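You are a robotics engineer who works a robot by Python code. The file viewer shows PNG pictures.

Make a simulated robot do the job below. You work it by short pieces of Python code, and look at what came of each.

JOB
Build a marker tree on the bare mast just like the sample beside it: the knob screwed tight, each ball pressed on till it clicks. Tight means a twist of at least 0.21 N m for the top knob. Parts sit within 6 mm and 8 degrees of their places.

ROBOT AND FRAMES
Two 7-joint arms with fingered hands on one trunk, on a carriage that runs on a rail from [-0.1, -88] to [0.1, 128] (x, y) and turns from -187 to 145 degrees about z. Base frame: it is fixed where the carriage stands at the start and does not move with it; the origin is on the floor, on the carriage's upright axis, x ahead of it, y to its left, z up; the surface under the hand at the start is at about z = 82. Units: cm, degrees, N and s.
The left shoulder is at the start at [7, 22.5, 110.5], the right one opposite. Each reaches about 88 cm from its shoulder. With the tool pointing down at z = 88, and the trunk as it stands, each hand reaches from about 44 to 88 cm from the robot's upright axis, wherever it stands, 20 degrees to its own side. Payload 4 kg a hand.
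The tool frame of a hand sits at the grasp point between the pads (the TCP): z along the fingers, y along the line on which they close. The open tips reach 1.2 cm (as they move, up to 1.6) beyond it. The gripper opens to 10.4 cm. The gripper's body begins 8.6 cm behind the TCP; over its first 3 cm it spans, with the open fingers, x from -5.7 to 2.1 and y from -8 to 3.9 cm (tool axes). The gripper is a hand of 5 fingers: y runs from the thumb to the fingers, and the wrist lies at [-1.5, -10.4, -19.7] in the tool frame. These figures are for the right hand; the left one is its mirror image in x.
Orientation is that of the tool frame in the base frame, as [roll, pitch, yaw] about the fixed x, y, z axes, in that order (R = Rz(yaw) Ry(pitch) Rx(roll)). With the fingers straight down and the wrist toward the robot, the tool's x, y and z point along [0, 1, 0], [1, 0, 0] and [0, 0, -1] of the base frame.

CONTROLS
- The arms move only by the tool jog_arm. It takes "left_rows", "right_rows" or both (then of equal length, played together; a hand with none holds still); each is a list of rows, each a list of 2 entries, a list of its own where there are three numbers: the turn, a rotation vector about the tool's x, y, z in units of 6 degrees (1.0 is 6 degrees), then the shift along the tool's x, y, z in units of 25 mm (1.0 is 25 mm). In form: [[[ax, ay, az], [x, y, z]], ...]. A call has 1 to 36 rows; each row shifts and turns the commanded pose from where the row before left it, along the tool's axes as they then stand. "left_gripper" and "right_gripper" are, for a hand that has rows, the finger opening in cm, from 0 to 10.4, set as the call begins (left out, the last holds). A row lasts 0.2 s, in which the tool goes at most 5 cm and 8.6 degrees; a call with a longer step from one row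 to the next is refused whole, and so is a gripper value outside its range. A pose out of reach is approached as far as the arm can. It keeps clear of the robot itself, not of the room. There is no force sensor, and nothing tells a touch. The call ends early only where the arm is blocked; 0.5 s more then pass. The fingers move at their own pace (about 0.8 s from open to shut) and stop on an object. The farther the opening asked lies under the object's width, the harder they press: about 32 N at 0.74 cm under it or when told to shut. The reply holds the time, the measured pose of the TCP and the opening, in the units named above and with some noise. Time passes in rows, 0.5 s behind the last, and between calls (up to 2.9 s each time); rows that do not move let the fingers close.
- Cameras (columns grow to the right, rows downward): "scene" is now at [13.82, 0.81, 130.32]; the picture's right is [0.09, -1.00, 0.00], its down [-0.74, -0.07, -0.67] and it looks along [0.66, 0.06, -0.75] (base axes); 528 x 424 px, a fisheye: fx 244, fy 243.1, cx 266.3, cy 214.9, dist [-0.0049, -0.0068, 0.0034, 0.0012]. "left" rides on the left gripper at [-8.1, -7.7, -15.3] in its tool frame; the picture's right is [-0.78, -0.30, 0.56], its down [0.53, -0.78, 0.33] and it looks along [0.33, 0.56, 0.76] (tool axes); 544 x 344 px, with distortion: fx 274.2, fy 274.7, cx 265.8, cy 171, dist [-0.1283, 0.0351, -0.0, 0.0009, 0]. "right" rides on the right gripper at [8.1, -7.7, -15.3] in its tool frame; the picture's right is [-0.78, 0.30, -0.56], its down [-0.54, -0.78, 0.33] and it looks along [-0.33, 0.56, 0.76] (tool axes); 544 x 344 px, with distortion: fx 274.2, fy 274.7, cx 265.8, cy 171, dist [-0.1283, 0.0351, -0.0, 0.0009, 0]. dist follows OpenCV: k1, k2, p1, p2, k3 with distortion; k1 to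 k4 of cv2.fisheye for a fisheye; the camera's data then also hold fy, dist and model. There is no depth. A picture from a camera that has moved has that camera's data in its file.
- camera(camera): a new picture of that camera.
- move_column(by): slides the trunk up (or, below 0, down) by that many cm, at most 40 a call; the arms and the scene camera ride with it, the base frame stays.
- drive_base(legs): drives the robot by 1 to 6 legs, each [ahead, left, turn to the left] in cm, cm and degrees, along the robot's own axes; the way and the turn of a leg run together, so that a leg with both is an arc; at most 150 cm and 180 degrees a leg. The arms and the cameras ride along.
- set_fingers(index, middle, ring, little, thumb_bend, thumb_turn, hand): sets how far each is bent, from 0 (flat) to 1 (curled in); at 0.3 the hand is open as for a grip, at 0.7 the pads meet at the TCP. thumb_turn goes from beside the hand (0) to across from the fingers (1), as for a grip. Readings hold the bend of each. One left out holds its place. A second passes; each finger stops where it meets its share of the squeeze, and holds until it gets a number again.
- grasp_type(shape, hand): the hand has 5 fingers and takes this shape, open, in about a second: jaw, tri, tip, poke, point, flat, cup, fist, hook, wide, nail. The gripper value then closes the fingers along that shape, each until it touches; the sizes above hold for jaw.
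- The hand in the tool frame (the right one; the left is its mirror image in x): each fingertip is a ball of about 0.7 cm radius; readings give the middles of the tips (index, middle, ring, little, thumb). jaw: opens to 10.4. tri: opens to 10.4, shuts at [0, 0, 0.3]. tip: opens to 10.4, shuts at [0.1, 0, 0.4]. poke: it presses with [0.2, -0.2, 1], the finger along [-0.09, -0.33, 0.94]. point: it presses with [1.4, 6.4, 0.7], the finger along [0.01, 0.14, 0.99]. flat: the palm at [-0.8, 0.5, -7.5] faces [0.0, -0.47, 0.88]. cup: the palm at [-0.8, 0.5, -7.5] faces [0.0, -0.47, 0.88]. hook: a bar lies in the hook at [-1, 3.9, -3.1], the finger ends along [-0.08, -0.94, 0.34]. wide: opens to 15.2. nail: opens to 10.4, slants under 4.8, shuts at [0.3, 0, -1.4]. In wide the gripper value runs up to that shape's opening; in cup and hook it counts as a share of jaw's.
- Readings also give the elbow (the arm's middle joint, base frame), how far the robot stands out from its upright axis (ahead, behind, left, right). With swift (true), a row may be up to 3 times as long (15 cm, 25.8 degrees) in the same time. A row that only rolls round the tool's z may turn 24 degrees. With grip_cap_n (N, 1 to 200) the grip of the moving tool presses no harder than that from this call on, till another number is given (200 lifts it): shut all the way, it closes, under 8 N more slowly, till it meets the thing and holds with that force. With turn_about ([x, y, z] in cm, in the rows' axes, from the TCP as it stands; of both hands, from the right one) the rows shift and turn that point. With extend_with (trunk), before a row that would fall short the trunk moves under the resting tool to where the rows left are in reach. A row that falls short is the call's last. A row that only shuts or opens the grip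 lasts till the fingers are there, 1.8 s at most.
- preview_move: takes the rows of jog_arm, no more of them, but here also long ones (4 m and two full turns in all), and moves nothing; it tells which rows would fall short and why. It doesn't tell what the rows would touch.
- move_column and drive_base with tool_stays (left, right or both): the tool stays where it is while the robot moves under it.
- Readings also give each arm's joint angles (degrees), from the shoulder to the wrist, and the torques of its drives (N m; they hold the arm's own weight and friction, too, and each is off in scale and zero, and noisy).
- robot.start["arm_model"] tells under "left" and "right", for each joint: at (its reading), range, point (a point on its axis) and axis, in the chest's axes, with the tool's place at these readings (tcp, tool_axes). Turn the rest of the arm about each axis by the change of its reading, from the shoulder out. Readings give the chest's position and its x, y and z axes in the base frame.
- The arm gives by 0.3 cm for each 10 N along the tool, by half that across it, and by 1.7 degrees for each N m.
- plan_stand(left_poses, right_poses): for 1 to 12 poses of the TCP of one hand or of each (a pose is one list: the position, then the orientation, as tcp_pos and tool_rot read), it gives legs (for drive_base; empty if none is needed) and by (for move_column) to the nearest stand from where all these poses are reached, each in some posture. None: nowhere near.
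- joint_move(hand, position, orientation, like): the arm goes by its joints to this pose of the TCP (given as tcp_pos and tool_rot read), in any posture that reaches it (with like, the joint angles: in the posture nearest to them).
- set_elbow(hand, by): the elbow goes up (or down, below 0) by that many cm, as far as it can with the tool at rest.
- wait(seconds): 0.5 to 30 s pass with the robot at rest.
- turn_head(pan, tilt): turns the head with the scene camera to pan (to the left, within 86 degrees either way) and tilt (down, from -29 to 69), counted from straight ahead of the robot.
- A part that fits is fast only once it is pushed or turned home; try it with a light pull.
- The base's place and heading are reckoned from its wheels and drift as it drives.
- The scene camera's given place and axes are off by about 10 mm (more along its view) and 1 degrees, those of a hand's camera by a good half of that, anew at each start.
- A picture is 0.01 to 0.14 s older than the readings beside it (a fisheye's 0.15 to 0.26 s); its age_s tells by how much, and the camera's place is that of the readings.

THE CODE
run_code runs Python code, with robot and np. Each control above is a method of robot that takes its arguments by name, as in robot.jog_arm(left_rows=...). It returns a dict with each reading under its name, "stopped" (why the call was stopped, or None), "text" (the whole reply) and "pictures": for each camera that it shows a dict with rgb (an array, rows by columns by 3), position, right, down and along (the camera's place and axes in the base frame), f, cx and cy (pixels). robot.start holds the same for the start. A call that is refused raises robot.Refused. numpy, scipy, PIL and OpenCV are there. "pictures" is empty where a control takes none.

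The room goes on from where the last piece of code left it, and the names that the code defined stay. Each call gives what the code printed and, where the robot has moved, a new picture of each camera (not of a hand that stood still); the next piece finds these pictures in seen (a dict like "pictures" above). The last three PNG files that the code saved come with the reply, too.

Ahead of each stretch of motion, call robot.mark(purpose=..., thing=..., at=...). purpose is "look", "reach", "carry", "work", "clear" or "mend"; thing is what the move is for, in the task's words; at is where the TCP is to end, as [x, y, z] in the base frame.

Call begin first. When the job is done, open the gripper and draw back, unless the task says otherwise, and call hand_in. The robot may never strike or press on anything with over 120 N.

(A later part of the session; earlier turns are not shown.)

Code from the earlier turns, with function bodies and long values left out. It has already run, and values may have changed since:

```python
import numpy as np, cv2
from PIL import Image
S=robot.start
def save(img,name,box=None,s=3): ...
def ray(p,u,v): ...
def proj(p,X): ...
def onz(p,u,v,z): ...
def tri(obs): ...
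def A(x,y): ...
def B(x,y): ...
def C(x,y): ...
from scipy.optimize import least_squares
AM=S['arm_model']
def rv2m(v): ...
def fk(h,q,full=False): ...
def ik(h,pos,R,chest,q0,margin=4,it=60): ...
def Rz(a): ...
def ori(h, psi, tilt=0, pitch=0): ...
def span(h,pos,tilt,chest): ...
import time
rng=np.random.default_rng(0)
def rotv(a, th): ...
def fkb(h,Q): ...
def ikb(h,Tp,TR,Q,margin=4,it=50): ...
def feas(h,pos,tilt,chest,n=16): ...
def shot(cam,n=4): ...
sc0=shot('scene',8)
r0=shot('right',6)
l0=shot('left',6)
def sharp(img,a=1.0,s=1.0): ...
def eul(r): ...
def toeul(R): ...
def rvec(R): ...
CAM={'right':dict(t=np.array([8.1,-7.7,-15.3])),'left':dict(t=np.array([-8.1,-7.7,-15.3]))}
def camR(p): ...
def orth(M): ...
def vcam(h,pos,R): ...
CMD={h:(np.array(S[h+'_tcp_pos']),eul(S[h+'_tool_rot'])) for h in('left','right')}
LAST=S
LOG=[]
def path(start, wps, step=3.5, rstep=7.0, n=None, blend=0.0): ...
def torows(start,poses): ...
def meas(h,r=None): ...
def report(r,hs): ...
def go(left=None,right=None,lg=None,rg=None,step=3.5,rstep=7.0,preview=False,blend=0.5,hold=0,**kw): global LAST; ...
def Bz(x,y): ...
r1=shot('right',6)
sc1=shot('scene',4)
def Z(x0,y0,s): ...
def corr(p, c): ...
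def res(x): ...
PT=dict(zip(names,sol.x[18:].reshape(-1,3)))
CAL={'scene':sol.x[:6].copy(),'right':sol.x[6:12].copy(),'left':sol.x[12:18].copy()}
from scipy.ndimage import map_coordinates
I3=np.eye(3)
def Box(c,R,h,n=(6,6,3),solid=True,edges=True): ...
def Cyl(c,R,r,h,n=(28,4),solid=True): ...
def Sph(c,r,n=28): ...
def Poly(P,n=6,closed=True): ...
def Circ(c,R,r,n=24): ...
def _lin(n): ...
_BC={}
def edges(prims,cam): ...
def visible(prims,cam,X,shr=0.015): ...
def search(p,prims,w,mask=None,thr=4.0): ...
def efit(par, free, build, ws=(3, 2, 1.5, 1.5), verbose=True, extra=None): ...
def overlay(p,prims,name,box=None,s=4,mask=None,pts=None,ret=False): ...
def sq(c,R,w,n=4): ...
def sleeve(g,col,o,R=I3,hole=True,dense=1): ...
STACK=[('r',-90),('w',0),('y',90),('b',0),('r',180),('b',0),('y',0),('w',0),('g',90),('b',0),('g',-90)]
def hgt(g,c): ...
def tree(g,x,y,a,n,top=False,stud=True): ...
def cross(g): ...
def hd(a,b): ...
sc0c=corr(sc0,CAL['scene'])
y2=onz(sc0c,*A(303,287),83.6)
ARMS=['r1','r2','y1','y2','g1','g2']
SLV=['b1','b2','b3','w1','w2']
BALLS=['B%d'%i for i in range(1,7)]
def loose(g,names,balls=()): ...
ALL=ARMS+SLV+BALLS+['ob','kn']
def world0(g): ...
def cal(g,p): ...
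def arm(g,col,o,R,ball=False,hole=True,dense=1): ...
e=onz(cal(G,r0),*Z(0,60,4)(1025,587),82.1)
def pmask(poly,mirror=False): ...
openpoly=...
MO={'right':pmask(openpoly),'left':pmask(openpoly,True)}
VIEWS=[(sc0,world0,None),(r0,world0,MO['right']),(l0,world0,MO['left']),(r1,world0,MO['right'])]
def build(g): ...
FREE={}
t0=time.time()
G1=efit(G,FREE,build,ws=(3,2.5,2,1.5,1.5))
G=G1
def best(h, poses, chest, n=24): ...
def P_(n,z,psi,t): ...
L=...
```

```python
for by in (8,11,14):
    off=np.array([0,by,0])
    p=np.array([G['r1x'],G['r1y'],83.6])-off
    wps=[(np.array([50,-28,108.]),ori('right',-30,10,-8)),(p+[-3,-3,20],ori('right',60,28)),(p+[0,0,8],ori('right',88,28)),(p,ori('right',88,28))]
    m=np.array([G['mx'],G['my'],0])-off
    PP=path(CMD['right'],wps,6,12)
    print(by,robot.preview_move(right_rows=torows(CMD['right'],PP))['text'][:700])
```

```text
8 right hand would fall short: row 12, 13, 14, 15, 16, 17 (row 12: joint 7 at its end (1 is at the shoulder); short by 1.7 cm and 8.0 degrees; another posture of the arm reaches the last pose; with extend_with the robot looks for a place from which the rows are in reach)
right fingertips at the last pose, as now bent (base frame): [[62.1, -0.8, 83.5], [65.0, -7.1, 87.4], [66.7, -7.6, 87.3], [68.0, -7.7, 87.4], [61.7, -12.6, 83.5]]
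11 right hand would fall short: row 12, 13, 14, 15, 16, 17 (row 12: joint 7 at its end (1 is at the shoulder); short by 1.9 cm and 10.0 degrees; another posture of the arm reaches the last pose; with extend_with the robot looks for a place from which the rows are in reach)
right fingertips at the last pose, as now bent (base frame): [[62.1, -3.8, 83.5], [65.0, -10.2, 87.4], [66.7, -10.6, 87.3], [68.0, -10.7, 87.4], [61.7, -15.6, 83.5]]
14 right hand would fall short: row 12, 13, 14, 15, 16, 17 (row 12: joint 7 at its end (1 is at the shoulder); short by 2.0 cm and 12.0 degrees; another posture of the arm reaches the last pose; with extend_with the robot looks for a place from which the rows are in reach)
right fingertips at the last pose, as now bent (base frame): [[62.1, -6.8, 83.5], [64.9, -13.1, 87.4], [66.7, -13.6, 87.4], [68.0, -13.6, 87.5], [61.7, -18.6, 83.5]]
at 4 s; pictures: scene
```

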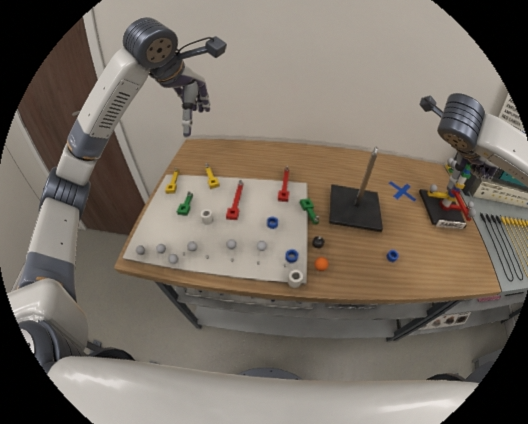

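```python
def bestb(h,poses,chest,sign=-1,n=24):
    rg=np.array(AM[h]['range'])
    TR=np.repeat(np.array([p[1] for p in poses]),n,0); Tp=np.repeat(np.array([p[0] for p in poses]),n,0)-chest
    Q=rng.uniform(rg[:,0],rg[:,1],(len(TR),7)); Q[:,:4]=np.array([70,45,-50,85])+rng.normal(0,25,(len(TR),4)); Q[:,5]=sign*70; Q[:,4]=(70 if sign<0 else -110)+rng.normal(0,30,len(TR))
    Q,e=ikb(h,Tp,TR,Q,margin=0,it=45)
    mg=np.minimum(Q-rg[:,0],rg[:,1]-Q).min(1); mg[(e>0.15)|(Q[:,5]*sign<0)]=-1
    mg=mg.reshape(-1,n); j=mg.argmax(1)
    return mg.max(1),Q.reshape(-1,n,7)[np.arange(len(j)),j]
for dz,by in((0,11),(8,29)):
    m,Q=bestb('right',list(L.values()),np.array([0,by,110.5+dz]),n=40)
    print(dz,by)
    for k,a,q in zip(L,m,Q): print('  %4s %3d'%(k,a),q.round().astype(int) if a>=0 else '')
```

```text
0 11
   r2+  34 [ 77  12 -83  55 122 -79 -44]
   r1+  10 [  83    4 -110   12  150  -97  -72]
   r1-   2 [  81   13  -95   84   47 -112  169]
    y1  12 [ 78 -11 -91  60  35 -94 143]
    y2  -1 
    g1  -1 
    g2  19 [  97   22 -113   89   70  -96  134]
   M0h  47 [ 91  67 -73  96  90 -63  45]
   M0l  46 [ 72  69 -84  97  79 -35  46]
   M0t  37 [ 122   56 -109   98   81  -70   49]
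   M-h  15 [ 129   37 -125   99   78  -98  157]
   M-l   9 [  94   44 -100  102   53 -106  160]
   M+h  -1 
   M+l   2 [  89   22 -111   10  148 -113  -80]
    w1  34 [  91   15 -109  110   37  -66  133]
    w2  -1 
    b2   2 [ 114   52 -142  142   17  -52  141]
    b3  12 [  97   88 -113  132   41  -70  100]
    kn  12 [  96   57 -111  132   43  -70   87]
    ob   0 [ 119   53 -140  143   38  -65  106]
    B1  13 [  98   29 -113  130   47  -81  110]
    B4  22 [ 82   0 -96 115  43 -92  96]
    B6  11 [ 73 -12 -89  97  38 -88  77]
8 29
   r2+  32 [ 74  29 -94  55 131 -81 -65]
   r1+  -1 
   r1-  19 [ 23  -4  -6  92 -42 -93  97]
    y1  26 [ 67  18 -90  84  24 -88 142]
    y2  11 [  68  -11  -91   57   30 -103  159]
    g1   3 [  76   -1 -100   74   62 -111  169]
    g2  32 [  88   44 -114   91   54  -83  123]
   M0h  55 [ 77  75 -67  74 106 -60   9]
   M0l  62 [ 35  62 -35  65 100 -48  -6]
   M0t  51 [ 98  73 -90  86  79 -63  22]
   M-h  23 [ 109   64 -109   97   53  -92  138]
   M-l  27 [ 73  63 -85  94  36 -87 143]
   M+h  -1 
   M+l  -1 
    w1  25 [  74   47 -105  118   20  -52  119]
    w2  12 [  80  100 -122  132   20  -19   93]
    b2  19 [  90   89 -127  125   25  -22   95]
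    b3  39 [  77   96 -106  104   45  -36   80]
    kn  25 [  85   82 -113  119   39  -42   62]
    ob  15 [  87   92 -119  128   34  -42   62]
    B1  12 [  98   61 -132  132   25  -59   97]
    B4   9 [  82   30 -117  134   25  -77  100]
    B6  21 [  74   18 -105  122   29  -77   85]
at 4 s; pictures: none, as the robot has not moved
```

```python
def tcp_from_cam(p):
    h=p['cam']; R=orth(camR(p))@CAM[h]['R'].T; return p['position']-R@CAM[h]['t'],R
def prev(h,wps,step=6,rstep=12,start=None):
    PP=path(CMD[h],wps,step,rstep); print(len(PP),robot.preview_move(**{h+'_rows':torows(CMD[h],PP)})['text'][:500])
T=27
pr1=np.array([G['r1x'],G['r1y'],G['zt']+1.5]); M=np.array([G['mx'],G['my'],0])
prev('left',[(pr1+[0,0,7],ori('left',88,T)),(pr1,ori('left',88,T)),(pr1+[0,0,8],ori('left',88,T)),(M+[0,12,107],ori('left',30,T)),(M+[0,0,107],ori('left',-6,T)),(M+[0,0,85],ori('left',-6,T))])
prev('right',[(np.array([48,-42,112.]),ori('right',-30,15))])
```

```text
23 every row is in reach
left fingertips at the last pose, as now bent (base frame): [[66.4, -20.7, 85.1], [66.7, -19.3, 84.2], [66.9, -17.6, 83.8], [66.9, -15.4, 84.8], [54.8, -18.9, 84.9]]
5 every row is in reach
right fingertips at the last pose, as now bent (base frame): [[53.0, -44.9, 111.8], [46.6, -43.7, 116.3], [45.4, -45.0, 116.7], [44.7, -46.1, 117.0], [42.8, -39.0, 111.8]]
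at 4 s; pictures: scene
```

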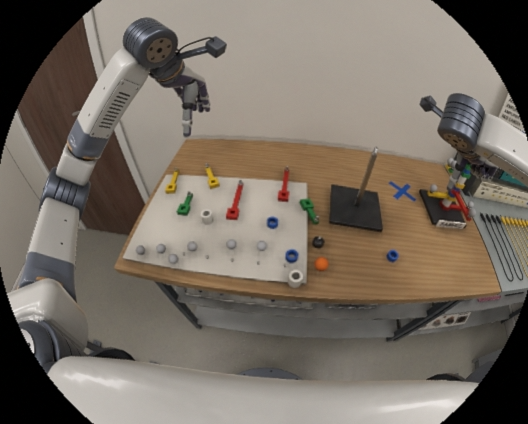

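```python
robot.mark(purpose='reach',thing='red arm',at=[float(pr1[0]),float(pr1[1]),83.7])
r=robot.grasp_type(shape='tip',hand='left')
r=go(left=[(pr1+[0,0,7],ori('left',88,T))],right=[(np.array([48,-42,112.]),ori('right',-30,15))],lg=4.6,rg=5.0)
print(r['left_fingertips'],r['right_fingertips'],r['left_bend'])
l1=shot('left',5); r2=shot('right',5); sc2=shot('scene',4)
for p in(l0,l1,r0,r1,r2): print(tcp_from_cam(p)[0],toeul(tcp_from_cam(p)[1]))
print(CMD['left'][0],toeul(CMD['left'][1]),CMD['right'][0],toeul(CMD['right'][1]),sc2['position'])
overlay(cal(G,l1),world0(G),'a.png',None,2.5); overlay(cal(G,r2),world0(G),'b.png',None,2.5)
```

```text
left t 8.1 tcp [62.15  1.4  90.76] err [0.15 0.03 0.06] rot err [ 0.18 -0.01  0.09] open 4.51 q [89.0, 1.8, -93.3, 76.5, 54.3, -115.1, 164.8]
right t 8.1 tcp [ 48.1  -42.16 111.97] err [ 0.1  -0.16 -0.03] rot err [-0.1  -0.17 -0.05] open 4.95 q [139.3, 83.0, -105.1, 111.8, -96.9, 88.3, -118.5]
[[0.03, 3.02, 0.35], [0.98, -0.44, -4.74], [2.54, -0.72, -5.62], [3.61, -0.78, -6.23], [-0.02, -3.11, 0.36]] [[-0.03, 3.17, 0.41], [-0.89, -0.26, -4.65], [-2.48, -0.68, -5.51], [-3.69, -0.82, -6.05], [-0.01, -3.3, 0.24]] [0.52, 0.93, 0.95, 0.96, 0.54, 1.0]
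[ 58.98  21.34 108.2 ] [180.   0.  90.]
[62.24  1.58 90.83] [179.84  27.17 178.04]
[ 56.31 -27.09 115.16] [-180.   -0.   90.]
[ 51.73 -40.73 105.35] [159.98   0.03  20.14]
[ 47.94 -42.21 111.96] [179.67 -15.03  59.94]
[62.    1.37 90.7 ] [-180.   27.  178.] [ 48. -42. 112.] [180. -15.  60.] [ 13.78   0.82 130.15]
at 8 s; pictures: scene, right, left, a.png, b.png
```

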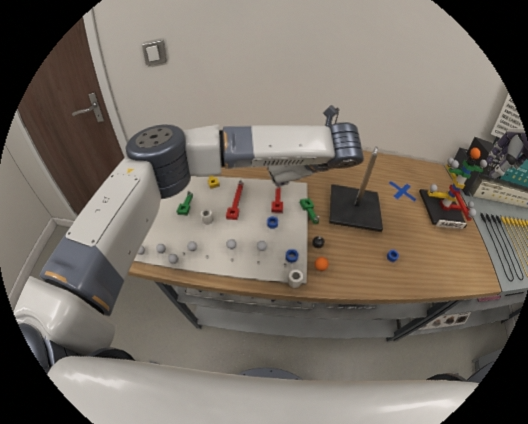

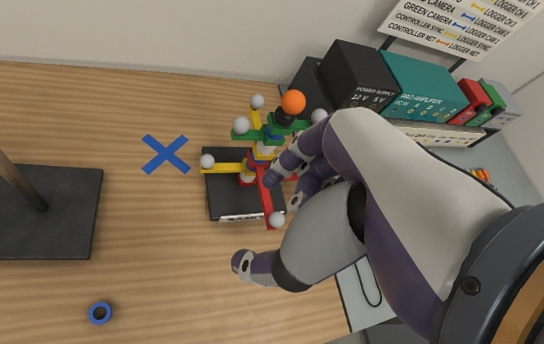

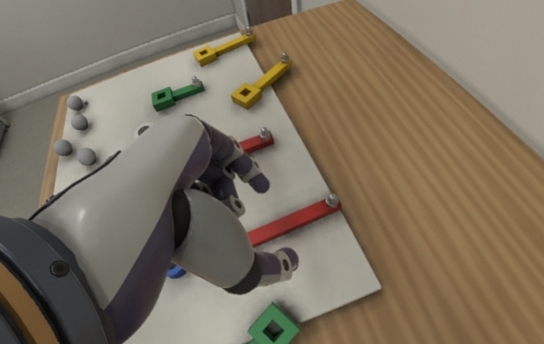

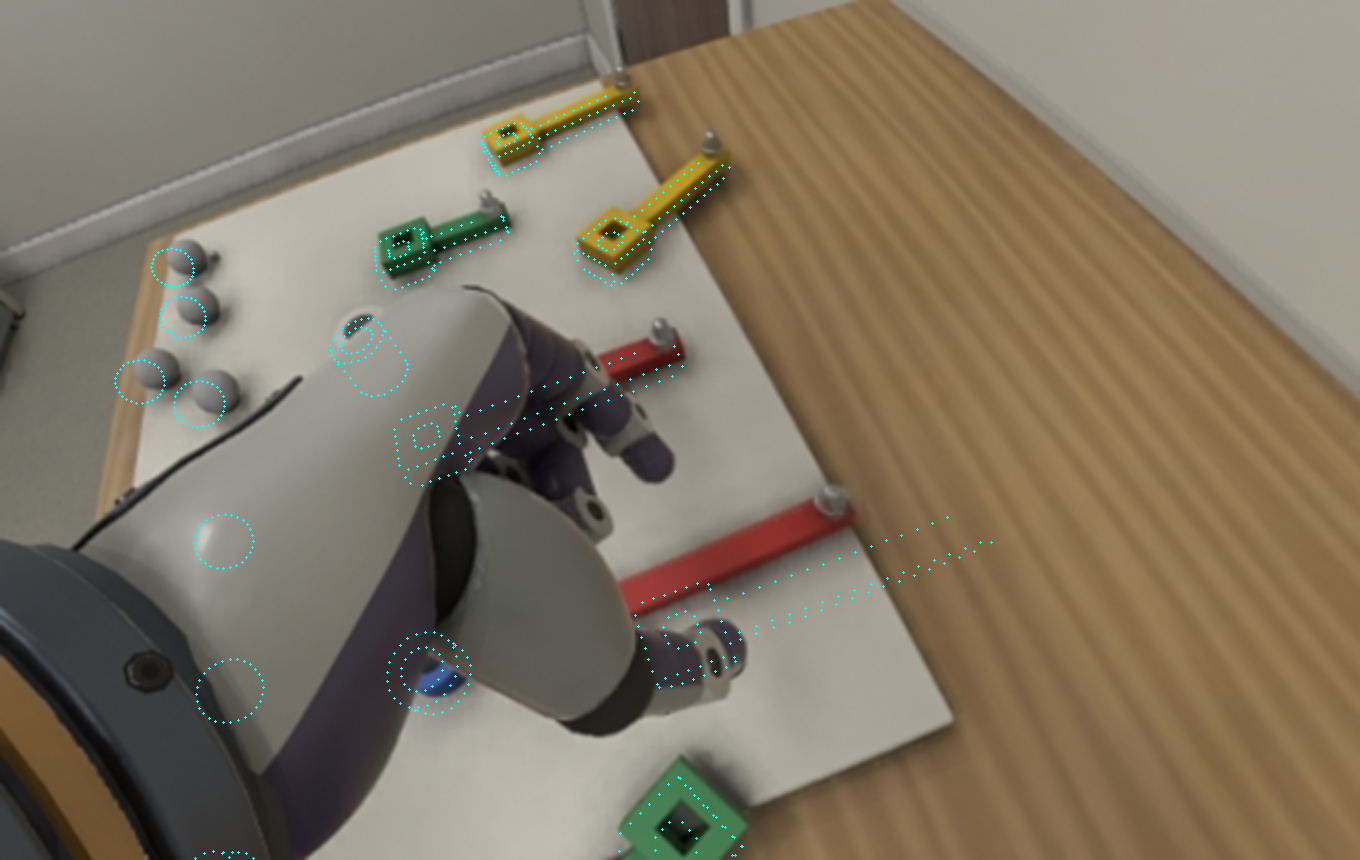

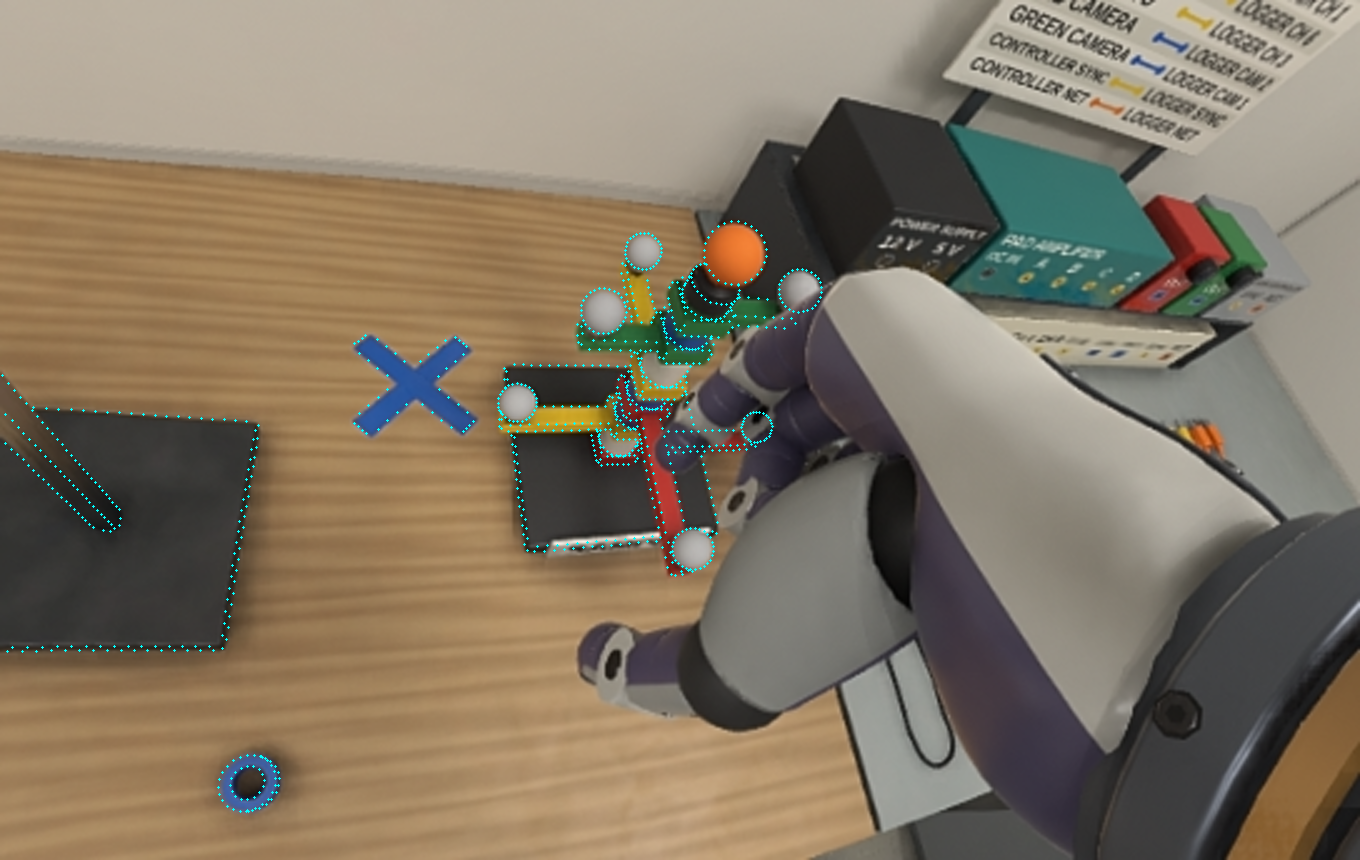

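```python
a=np.vstack([sc0['rgb'][140:300,110:420],sc1['rgb'][140:300,110:420],sc2['rgb'][140:300,110:420]])
save(a,'a.png',None,3)
save(sharp(l1['rgb'],0.8),'b.png',(0,0,400,344),3.4)
```

```text
at 8 s; pictures: a.png, b.png
```

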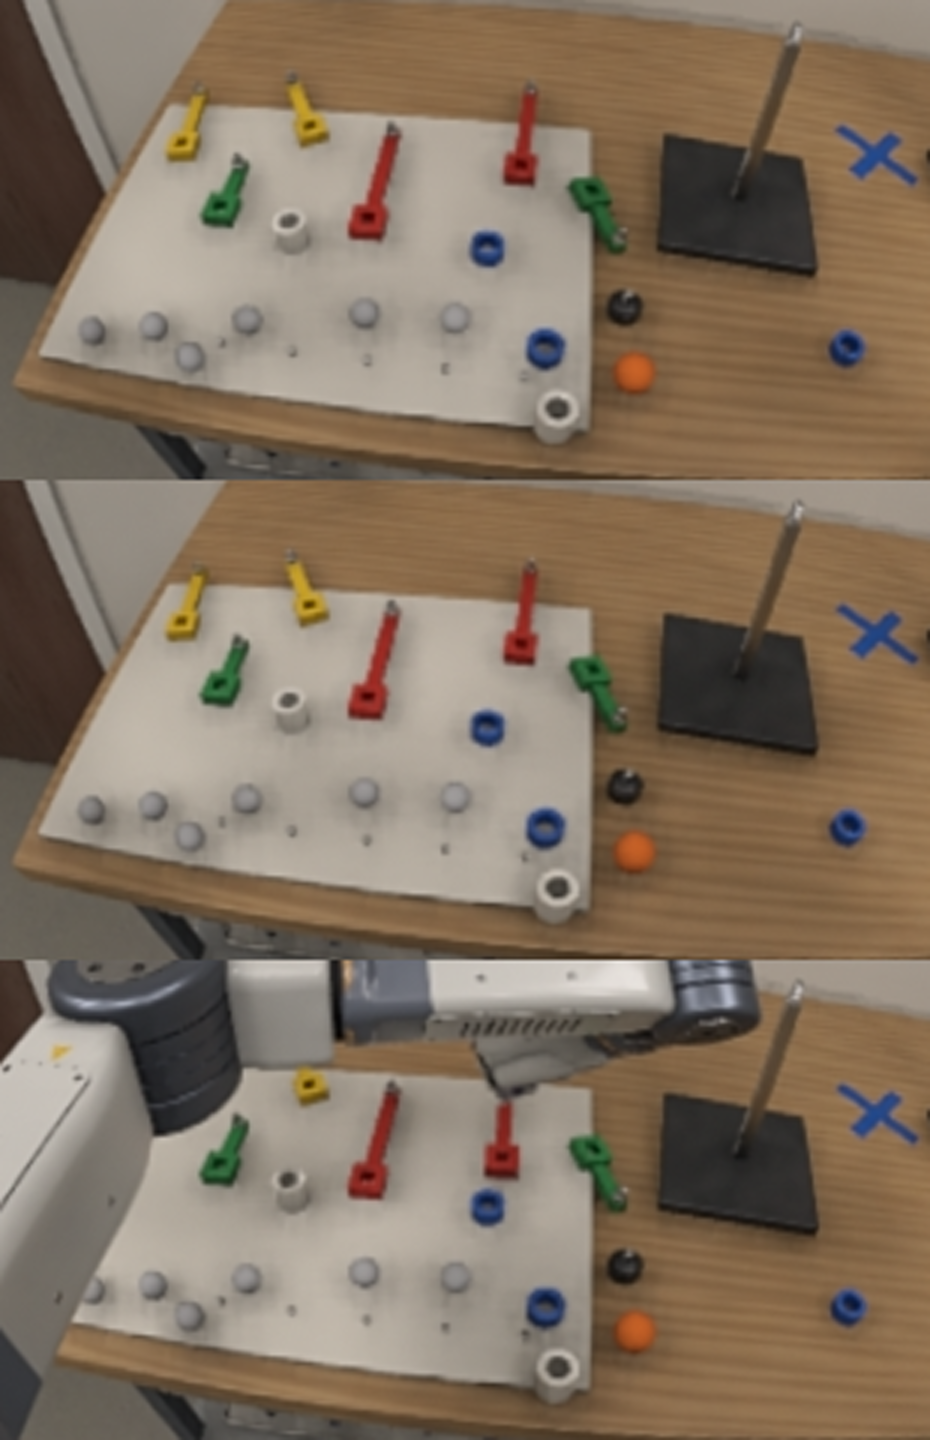

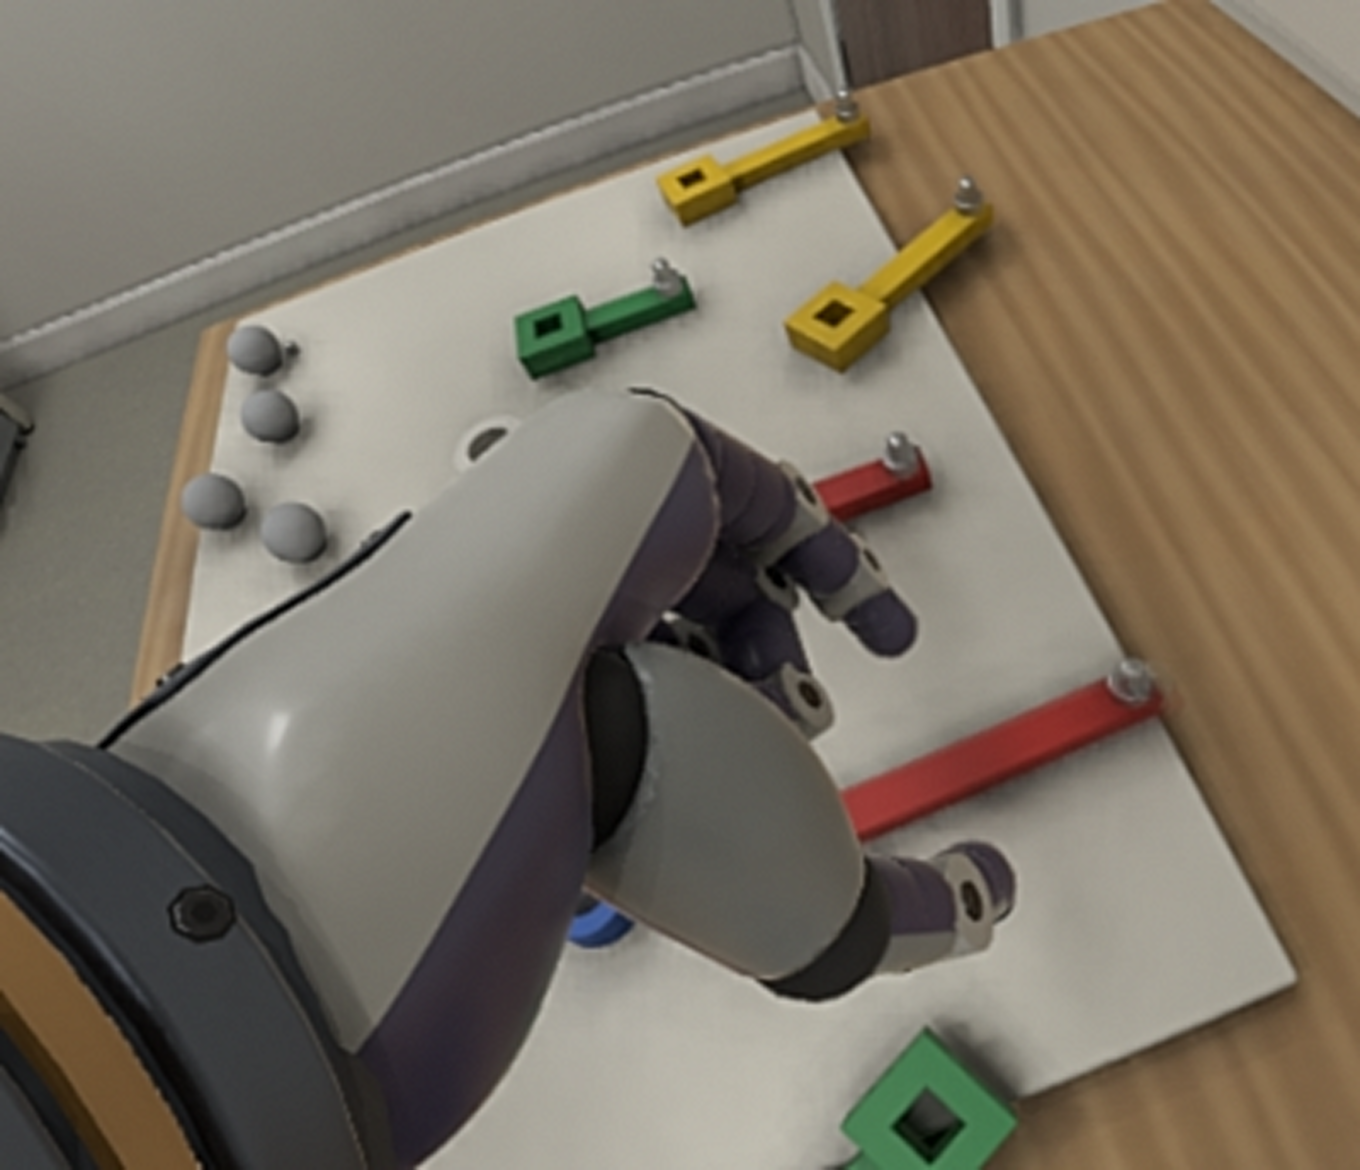

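```python
import warnings; warnings.filterwarnings('ignore')
pinchpoly=[(222,262),(228,243),(262,244),(272,228),(281,214),(287,190),(262,196),(254,178),(272,150),(300,128),(335,102),(375,104),(560,215),(560,350),(425,350),(365,268),(300,298),(275,296),(236,288)]
MP={'right':pmask(pinchpoly),'left':pmask(pinchpoly,True)}
E=Z(0,0,3.4)
hub=onz(cal(G,sc2),*Z(110,140,3)(501,1157-960),83.65); st=onz(cal(G,l1),*E(1130,678),84.0); print(hub,st)
G=dict(G); G['qx'],G['qy']=hub[:2]; G['qa']=float(np.degrees(np.arctan2(st[1]-hub[1],st[0]-hub[0])))
for b in BALLS+['ob']:
    uv=proj(cal(G,sc0),[G[b+'x'],G[b+'y'],G['zt']+1.75])[0]; p=onz(cal(G,sc0),*uv,G['zt']+(1.2 if b!='ob' else 1.55)); G[b+'x'],G[b+'y']=p[:2]
G['gz']=1.2; G['oz0']=1.55; G['b0']=0.0; G['bh']=1.0
def world1(g): return world0({**g,'r1x':g['qx'],'r1y':g['qy'],'r1a':g['qa']})
msc=np.zeros((424,528),bool); msc[:178,:365]=True; msc[:,:195]=True; msc[:186,260:305]=True; msc[:215,470:]=True
VIEWS=[(sc0,world0,None),(r0,world0,MO['right']),(l0,world0,MO['left']),(r1,world0,MO['right']),(l1,world1,MP['left']),(r2,world1,MP['right']),(sc2,world1,msc)]
for k in('qx','qy','qa'): FREE[k]=(G[k],5. if k=='qa' else 1.)
FREE['gz']=(1.2,0.3); FREE['oz0']=(1.55,0.1); FREE['b0']=(0,0.03)
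# coarse start for the left camera from a few points
pts=[(E(692,178),'y2'),(E(834,313),'y1'),(E(548,324),'g1'),(E(928,1124),'g2')]
def rs(c): return np.r_[np.concatenate([(proj(corr(l1,c),[G[n+'x'],G[n+'y'],G['zt']+1.45])[0]-uv) for uv,n in pts]+[(proj(corr(l0,c),[G[n+'x'],G[n+'y'],G['zt']+1.45])[0]-C(*uv)) for uv,n in[((1213,396),'r1'),((1075,656),'r2'),((840,540),'y1'),((836,763),'g1')]]),c/0.6]
s=least_squares(rs,np.zeros(6)); print(s.x,s.fun)
for i in range(6): G['cl%d'%i]=s.x[i]
G2=efit(G,FREE,build,ws=(4,3,2,1.5,1.5))
overlay(cal(G2,l1),world1(G2),'a.png',(30,0,400,344),3.6,MP['left']); overlay(cal(G2,sc2),world1(G2),'b.png',(200,140,410,300),6,msc)
```

```text
[57.48  2.77 83.65] [69.16  3.9  84.  ]
[-0.3   1.   -0.13  0.5   0.57 -0.92] [ 1.29  0.53  0.99  0.99 -0.06  0.02 -0.8   2.02 -0.15 -0.7   0.37 -1.28 -0.47 -1.52 -0.64 -0.84 -0.5   1.67 -0.22  0.83  0.94 -1.54]
n [2004, 597, 501, 737, 414, 801, 1552] med|r| 0.21 inl 0.85
pa=7.46(0.01) ph=1.19(0.03) mw=0.59(0.01) mh=18.14(0.06) sr=0.34(0.02) sh=1.49(0.08) hw=1.48(0.00) hh=1.46(0.01) ow=0.62(0.01) bw=0.69(0.00) bh=0.95(0.02) b0=0.06(0.02) Lr=11.60(0.02) Ly=8.57(0.02) Lg=5.58(0.02) oh=0.78(0.02) br=1.22(0.01) bz=2.78(0.02) so=1.45(0.01) si=0.85(0.01) hb=1.36(0.01) hwh=2.86(0.02) orr=1.57(0.01) oz=3.86(0.03) kr=1.40(0.01) kh=1.36(0.04) Xl=5.44(0.02) Xw=0.92(0.01) gz=1.23(0.04) oz0=1.55(0.10) zt=82.18(0.04) mx=60.63(0.02) my=-19.30(0.02) ma=-5.81(0.11) sx=64.47(0.02) sy=-52.55(0.03) sa=0.01(0.06) Xx=71.03(0.03) Xy=-38.13(0.03) Xa=-45.47(0.23) r1x=61.95(0.03) r1y=1.69(0.02) r1a=-1.52(0.13) r2x=53.74(0.03) r2y=14.46(0.03) r2a=0.32(0.12) y1x=65.31(0.02) y1y=22.93(0.03) y1a=29.64(0.19) g1x=53.67(0.03) g1y=28.60(0.03) g1a=0.52(0.35) g2x=59.33(0.03) g2y=-4.98(0.02) g2a=-154.87(0.40) y2x=61.72(0.04) y2y=36.00(0.04) y2a=9.69(0.39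) b1x=51.98(0.03) b1y=3.77(0.03) b2x=42.55(0.04) b2y=-1.70(0.03) b3x=44.71(0.02) b3y=-27.57(0.02) w1x=51.30(0.03) w1y=20.81(0.03) w2x=36.36(0.03) w2y=-2.76(0.04) knx=47.21(0.04) kny=-7.99(0.03) obx=40.97(0.08) oby=-8.60(0.08) B1x=44.26(0.06) B1y=5.47(0.05) B2x=43.83(0.05) B2y=12.67(0.04) B3x=41.89(0.06) B3y=22.04(0.05) B4x=37.72(0.05) B4y=25.77(0.06) B5x=40.04(0.05) B5y=30.02(0.06) B6x=38.57(0.05) B6y=35.69(0.06) cs0=-0.12(0.07) cs1=0.49(0.08) cs2=-1.37(0.05) cs3=-0.48(0.07) cs4=-0.74(0.05) cs5=-1.10(0.02) cr0=0.27(0.04) cr1=0.50(0.04) cr2=-0.27(0.03) cr3=0.13(0.04) cr4=0.73(0.04) cr5=0.45(0.03) cl0=-0.02(0.04) cl1=0.38(0.04) cl2=-0.46(0.05) cl3=-0.45(0.06) cl4=-0.25(0.06) cl5=-0.46(0.05) qx=57.45(0.06) qy=3.02(0.04) qa=3.23(0.24)
at 8 s; pictures: a.png, b.png
```

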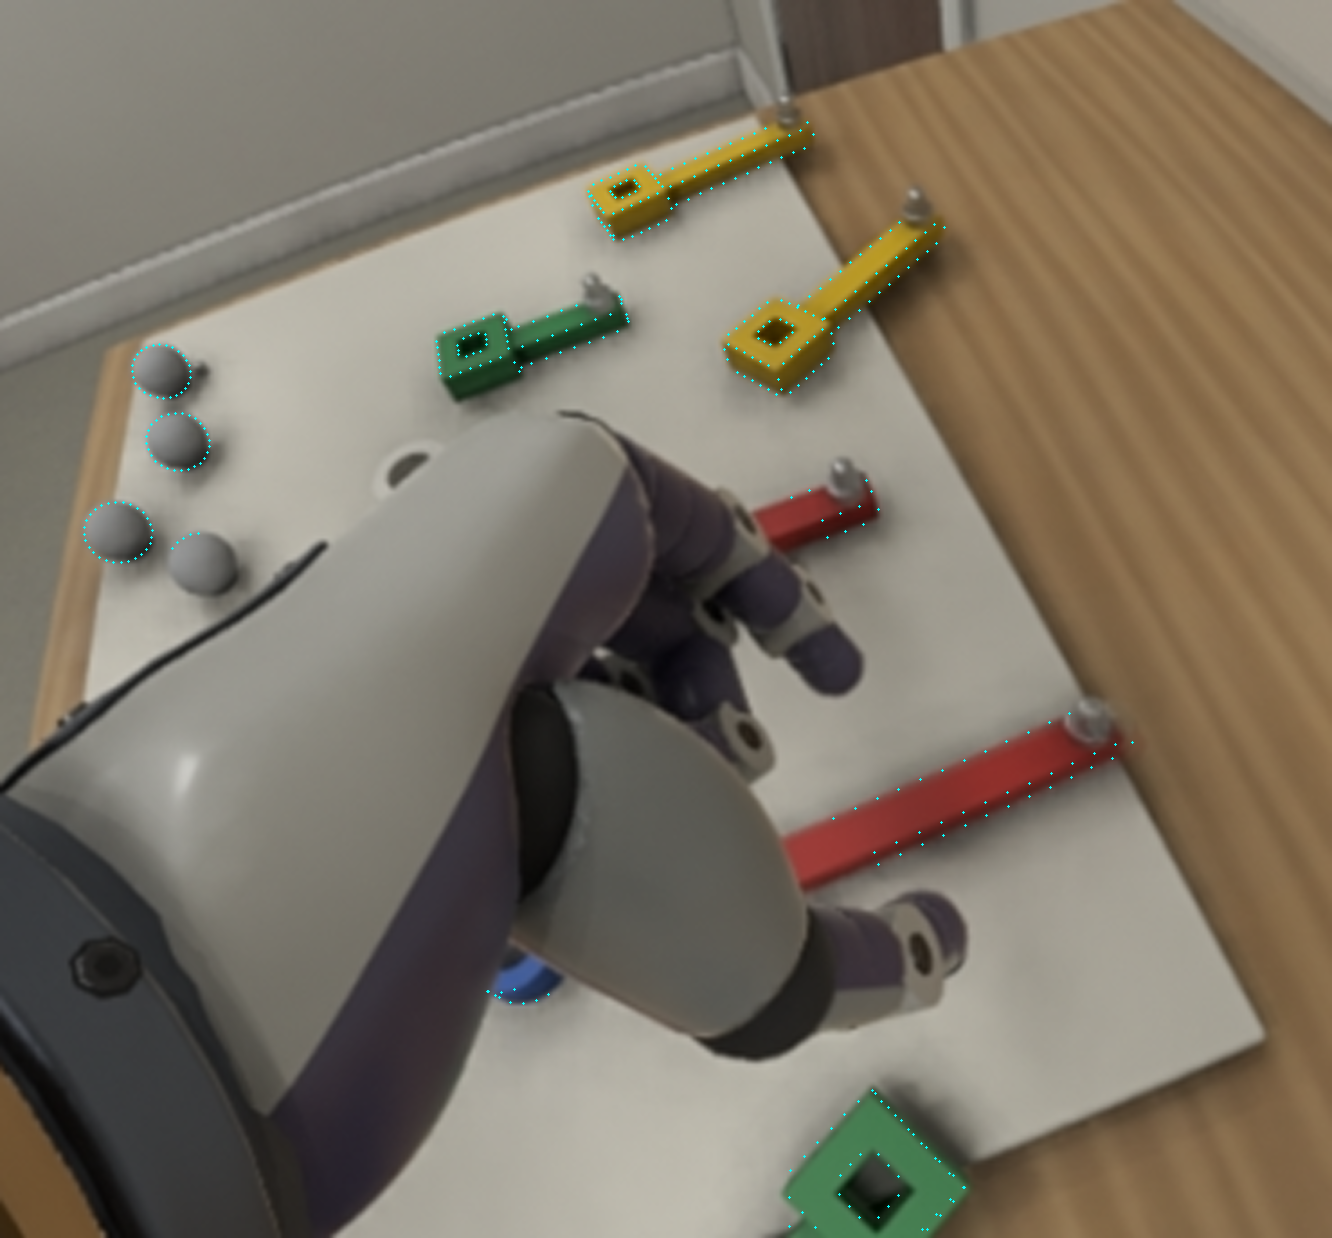

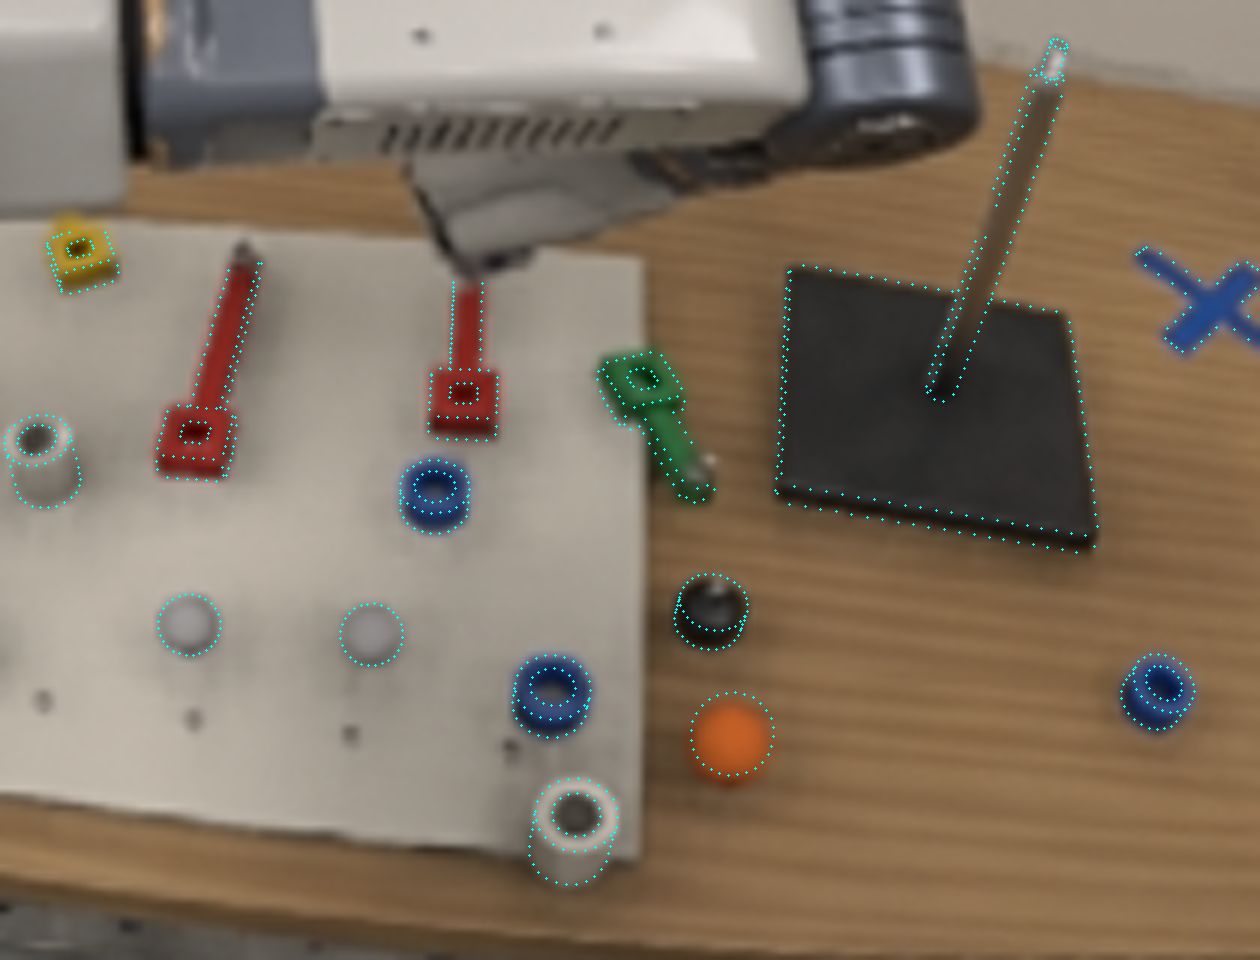

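```python
G=G2
def cal(g,p):
    c=p['cam'][0]; v=np.array([g['c'+c+str(i)] for i in range(6)])
    if 'id' in p and 'v%s0'%p['id'] in g: v=v+np.array([g['v%s%d'%(p['id'],i)] for i in range(6)])
    q=corr(p,v); s=1+g.get('f'+c,0)/100; q['f']=q['f']*s; q['fy']=q['fy']*s
    q['cx']=q['cx']+g.get('u'+c,0); q['cy']=q['cy']+g.get('w'+c,0)
    return q
for n,p in dict(sc0=sc0,r0=r0,l0=l0,r1=r1,l1=l1,r2=r2,sc2=sc2).items(): p['id']=n
def sel(g,ks): return ' '.join('%s=%.2f'%(k,g[k]) for k in ks if k in g)
def score(g):
    out=[]
    for p,prims,m in build(g):
        s=search(p,prims,1.5,m); r=((proj(p,edges(prims,p['position'])[0][s['idx']])-s['q'])*s['n']).sum(1); out.append(np.median(np.abs(r)))
    return np.round(out,3).tolist()
KS='zt pa Lr Ly Lg hh hb hwh mx my ma qx qy qa fs fr fl us ws ur wr ul wl'.split()+['c%s%d'%(c,i) for c in 'srl' for i in range(6)]
Ga=efit(G,FREE,build,ws=(3,2.5,2,1.5),verbose=False); print(score(Ga),sel(Ga,KS))
F2=dict(FREE); g=dict(Ga)
for c in 'srl':
    for k,s in(('f',1.),('u',3.),('w',3.)): F2[k+c]=(0,s); g[k+c]=0.
Gb=efit(g,F2,build,ws=(3,2.5,2,1.5),verbose=False); print(score(Gb),sel(Gb,KS))
F3=dict(FREE); g=dict(Ga)
for p,_,_ in VIEWS:
    for i in range(6): F3['v%s%d'%(p['id'],i)]=(0,0.08 if i<3 else 0.15); g['v%s%d'%(p['id'],i)]=0.
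Gc=efit(g,F3,build,ws=(3,2.5,2,1.5),verbose=False); print(score(Gc),sel(Gc,KS))
for p,_,_ in VIEWS: print(p['id'],np.array([Gc['v%s%d'%(p['id'],i)] for i in range(6)]))
```

```text
[0.224, 0.195, 0.109, 0.234, 0.164, 0.23, 0.225] zt=82.18 pa=7.46 Lr=11.60 Ly=8.57 Lg=5.57 hh=1.46 hb=1.36 hwh=2.86 mx=60.63 my=-19.30 ma=-5.81 qx=57.45 qy=3.02 qa=3.22 cs0=-0.12 cs1=0.49 cs2=-1.38 cs3=-0.48 cs4=-0.74 cs5=-1.10 cr0=0.27 cr1=0.50 cr2=-0.27 cr3=0.13 cr4=0.73 cr5=0.45 cl0=-0.02 cl1=0.38 cl2=-0.46 cl3=-0.45 cl4=-0.25 cl5=-0.46
[0.213, 0.195, 0.105, 0.23, 0.154, 0.235, 0.222] zt=82.20 pa=7.46 Lr=11.61 Ly=8.57 Lg=5.56 hh=1.45 hb=1.38 hwh=2.86 mx=60.66 my=-19.34 ma=-5.85 qx=57.49 qy=2.98 qa=3.41 fs=-0.14 fr=-0.09 fl=-0.48 us=2.93 ws=-3.05 ur=1.89 wr=1.55 ul=0.48 wl=-1.85 cs0=-0.07 cs1=0.42 cs2=-1.32 cs3=0.22 cs4=-0.07 cs5=-1.22 cr0=0.41 cr1=0.52 cr2=-0.33 cr3=-0.15 cr4=1.03 cr5=0.48 cl0=0.03 cl1=0.29 cl2=-0.36 cl3=-0.26 cl4=-0.23 cl5=-0.60
[0.218, 0.228, 0.102, 0.2, 0.162, 0.181, 0.22] zt=82.34 pa=7.43 Lr=11.55 Ly=8.52 Lg=5.54 hh=1.45 hb=1.36 hwh=2.85 mx=60.75 my=-19.25 ma=-5.88 qx=57.55 qy=2.95 qa=3.22 cs0=-0.12 cs1=0.37 cs2=-1.09 cs3=-0.41 cs4=-0.64 cs5=-1.11 cr0=0.20 cr1=0.29 cr2=-0.23 cr3=0.04 cr4=0.69 cr5=0.45 cl0=0.09 cl1=0.35 cl2=-0.42 cl3=-0.36 cl4=-0.28 cl5=-0.44
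sc0 [-0.02  0.   -0.04 -0.01 -0.   -0.02]
r0 [-0.01 -0.04  0.06 -0.06  0.16  0.01]
l0 [ 0.01 -0.03 -0.   -0.   -0.   -0.06]
r1 [-0.02  0.07  0.01  0.02 -0.03  0.08]
l1 [-0.    0.05 -0.01 -0.05 -0.04 -0.01]
r2 [ 0.04 -0.01 -0.08  0.04 -0.03 -0.02]
sc2 [ 0.01  0.    0.03 -0.01 -0.03 -0.03]
at 8 s; pictures: none, as the robot has not moved
```

```python
G={k:(v if k[0]!='v' else 0.) for k,v in G2.items()}
G={k:v for k,v in G.items() if k[0]!='v'}
pos,R=tcp_from_cam(l1); pc=cal(G,l1)
def toolpt(pc,pos,R,uv,x):
    o,d=ray(pc,*uv); o=R.T@(o-pos); d=R.T@d; return o+d*(x-o[0])/d[0]
for n,uv,x in[('mid joint',(808,695),0.3),('mid joint far edge',(830,725),0.6),('idx tip',(880,622),0.0),('thumb tip',(985,880),0),('thumb joint',(968,900),-1.0),('mid joint2',(775,582),0.3)]:
    print(n,toolpt(pc,pos,R,E(*uv),x))
print(proj(pc,[pos+R@np.array(t) for t in LAST['left_fingertips']])*3.4)
PC=np.array([0,0,0.35])
Rg=ori('left',G['qa']+90,T); pg=np.array([G['qx'],G['qy'],83.0])-Rg@PC
prev('left',[(pg+[0,0,2.5],Rg),(pg,Rg)],3,6)
```

```text
mid joint [ 0.3   0.05 -2.81]
mid joint far edge [ 0.6  -0.2  -1.89]
idx tip [0.   2.68 0.33]
thumb tip [ 0.   -3.34  1.04]
thumb joint [-1.   -4.37 -1.87]
mid joint2 [ 0.3   2.67 -2.9 ]
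[[874.32 609.7 ]
 [711.35 710.48]
 [612.42 756.64]
 [543.2  781.2 ]
 [963.42 864.41]]
5 left hand would fall short: row 3, 4 (row 3: joint 6, 7 at its end (1 is at the shoulder); short by 2.4 cm and 2.0 degrees; another posture of the arm reaches the last pose; with extend_with the robot looks for a place from which the rows are in reach)
left fingertips at the last pose, as now bent (base frame): [[57.3, 6.1, 83.1], [54.4, 2.5, 87.2], [52.6, 2.1, 87.3], [51.4, 1.9, 87.3], [57.6, 0.0, 83.1]]
at 8 s; pictures: scene
```

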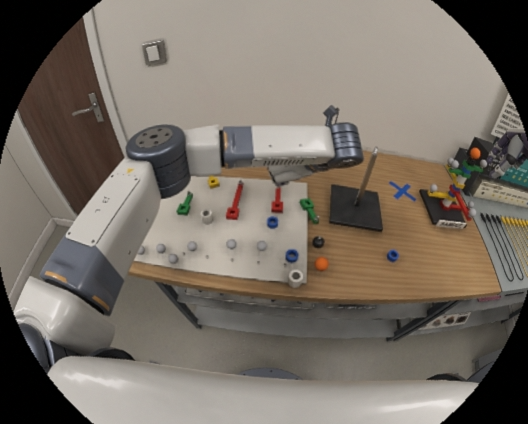

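```python
def swivel(h,pos,R,chest,q0,n=60):
    Q=np.array(q0,float)+rng.normal(0,18,(n,7))
    rg=np.array(AM[h]['range'])
    Q,e=ikb(h,np.array(pos)-chest,R,Q,margin=0,it=50)
    mg=np.minimum(Q-rg[:,0],rg[:,1]-Q).min(1); mg[e>0.1]=-1-e[e>0.1]; j=mg.argmax(); return round(mg[j],1),Q[j].round()
q0=LAST['left_joint angles']
for dz in(0,4,8,12):
    for tl in(27,22):
        print(dz,tl,[swivel('left',pg,ori('left',ps,tl),np.array([0,0,110.2+dz]),q0) for ps in(88,93)])
```

```text
0 27 [(np.float64(-2.1), array([  80.,    6.,  -95.,   87.,   50., -115.,  172.])), (np.float64(-3.6), array([  79.,    4.,  -94.,   84.,   51., -115.,  172.]))]
0 22 [(np.float64(0.5), array([  83.,    5.,  -97.,   85.,   57., -114.,  171.])), (np.float64(-2.1), array([  82.,    4.,  -96.,   81.,   58., -115.,  172.]))]
4 27 [(np.float64(-1.3), array([  74.,    6.,  -94.,   85.,   43., -115.,  172.])), (np.float64(-2.8), array([  73.,    4.,  -92.,   82.,   43., -115.,  172.]))]
4 22 [(np.float64(1.5), array([  77.,    5.,  -96.,   82.,   50., -113.,  170.])), (np.float64(-1.5), array([  76.,    3.,  -94.,   79.,   51., -115.,  172.]))]
8 27 [(np.float64(1.1), array([  68.,    5.,  -93.,   81.,   36., -114.,  171.])), (np.float64(-1.6), array([  67.,    3.,  -91.,   78.,   36., -115.,  172.]))]
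8 22 [(np.float64(3.0), array([  71.,    4.,  -95.,   79.,   44., -112.,  169.])), (np.float64(0.8), array([  70.,    3.,  -93.,   75.,   44., -114.,  171.]))]
12 27 [(np.float64(3.7), array([  61.,    4.,  -90.,   77.,   28., -111.,  168.])), (np.float64(1.6), array([  60.,    2.,  -88.,   73.,   28., -113.,  170.]))]
12 22 [(np.float64(5.1), array([  65.,    3.,  -93.,   75.,   36., -110.,  167.])), (np.float64(3.1), array([  64.,    2.,  -91.,   71.,   37., -112.,  169.]))]
at 8 s; pictures: none, as the robot has not moved
```

```python
RD={'left':[],'right':[]}
def note_reading(r,p):
    h=p['cam']; pos,R=tcp_from_cam(p); RD[h].append(R.T@(np.array(r[h+'_tcp_pos'])-pos))
for r_,p in((S,l0),(S,r0),(LOG[0],r1),(LOG[1],l1),(LOG[1],r2)): note_reading(r_,p)
robot.mark(purpose='reach',thing='red arm',at=pg.tolist())
r=robot.move_column(by=12,tool_stays='left'); LAST=r; print(r['text'])
l2=shot('left',4); r3=shot('right',4); sc3=shot('scene',4)
note_reading(r,l2); note_reading(r,r3)
print(tcp_from_cam(l2)[0],tcp_from_cam(r3)[0],sc3['position']); print(np.array(RD['left']),np.array(RD['right']))
CMD['right']=(CMD['right'][0]+[0,0,12],CMD['right'][1])
T=26
for ps in(93,91):
    Rg=ori('left',ps,T); pg=np.array([G['qx'],G['qy'],83.0])-Rg@PC
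    prev('left',[(pg+[0,0,2.5],Rg),(pg,Rg),(pg+[0,0,6],Rg),(M+[0,12,107],ori('left',30,T)),(M+[0,0,107],ori('left',-6,T)),(M+[0,0,84.3],ori('left',-6,T))],4,8)
```

```text
t: 10.8
left_tcp_pos: [62.15, 1.43, 90.73]
left_tool_rot: [179.8, 27.0, 178.0]
left_opening: 4.51
left_shape: tip
left_bend: [0.52, 0.93, 0.95, 0.96, 0.54, 1.0]
left_fingertips: [[0.03, 3.02, 0.35], [0.98, -0.44, -4.74], [2.54, -0.72, -5.62], [3.61, -0.78, -6.23], [-0.02, -3.11, 0.36]]
left_joint angles: [78.1, -0.2, -99.8, 70.3, 47.5, -106.0, 168.7]
left_joint torques: [12.19, -0.55, 7.24, 0.98, -0.83, -0.84, 0.05]
left_elbow: [40.07, 20.12, 115.05]
right_tcp_pos: [47.9, -42.06, 124.03]
right_tool_rot: [179.8, -15.0, 60.0]
right_opening: 4.95
right_shape: tip
right_bend: [0.51, 0.93, 0.95, 0.96, 0.51, 1.0]
right_fingertips: [[-0.03, 3.17, 0.41], [-0.89, -0.26, -4.65], [-2.48, -0.68, -5.51], [-3.69, -0.82, -6.05], [-0.01, -3.3, 0.24]]
right_joint angles: [139.7, 83.0, -105.8, 111.9, -97.0, 88.0, -118.3]
right_joint torques: [9.15, -10.4, 6.05, -0.79, -0.46, -0.35, -0.2]
right_elbow: [11.02, -56.0, 126.81]
trunk travel left (down, up): [-72.0, 22.0]
robot x, y, heading: [-0.14, 0.03, 0.2]
stands out: [63.4, 22.8, 150.0, 110.0]
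chest position: [0.03, -0.09, 122.48]
chest axes: [[1.0, 0.0, -0.0002], [0.0, 1.0, 0.0], [0.0002, 0.0, 1.0]]
head pan, tilt: [5.3, 48.3]
[62.21  1.61 90.74] [ 48.14 -42.16 124.03] [ 13.85   0.8  142.28]
[[ 0.05 -0.26  0.1 ]
 [ 0.1  -0.18  0.03]
 [ 0.05 -0.18 -0.01]] [[ 0.17  0.06 -0.07]
 [ 0.05 -0.03  0.01]
 [ 0.12  0.11  0.02]
 [-0.03 -0.26 -0.01]]
23 every row is in reach
left fingertips at the last pose, as now bent (base frame): [[63.8, -19.9, 84.1], [60.7, -16.6, 88.2], [60.6, -14.7, 88.4], [60.6, -13.4, 88.4], [57.7, -19.3, 84.1]]
23 every row is in reach
left fingertips at the last pose, as now bent (base frame): [[63.8, -19.9, 84.1], [60.7, -16.6, 88.2], [60.6, -14.7, 88.4], [60.6, -13.5, 88.4], [57.7, -19.3, 84.1]]
at 11 s; pictures: scene, right
```

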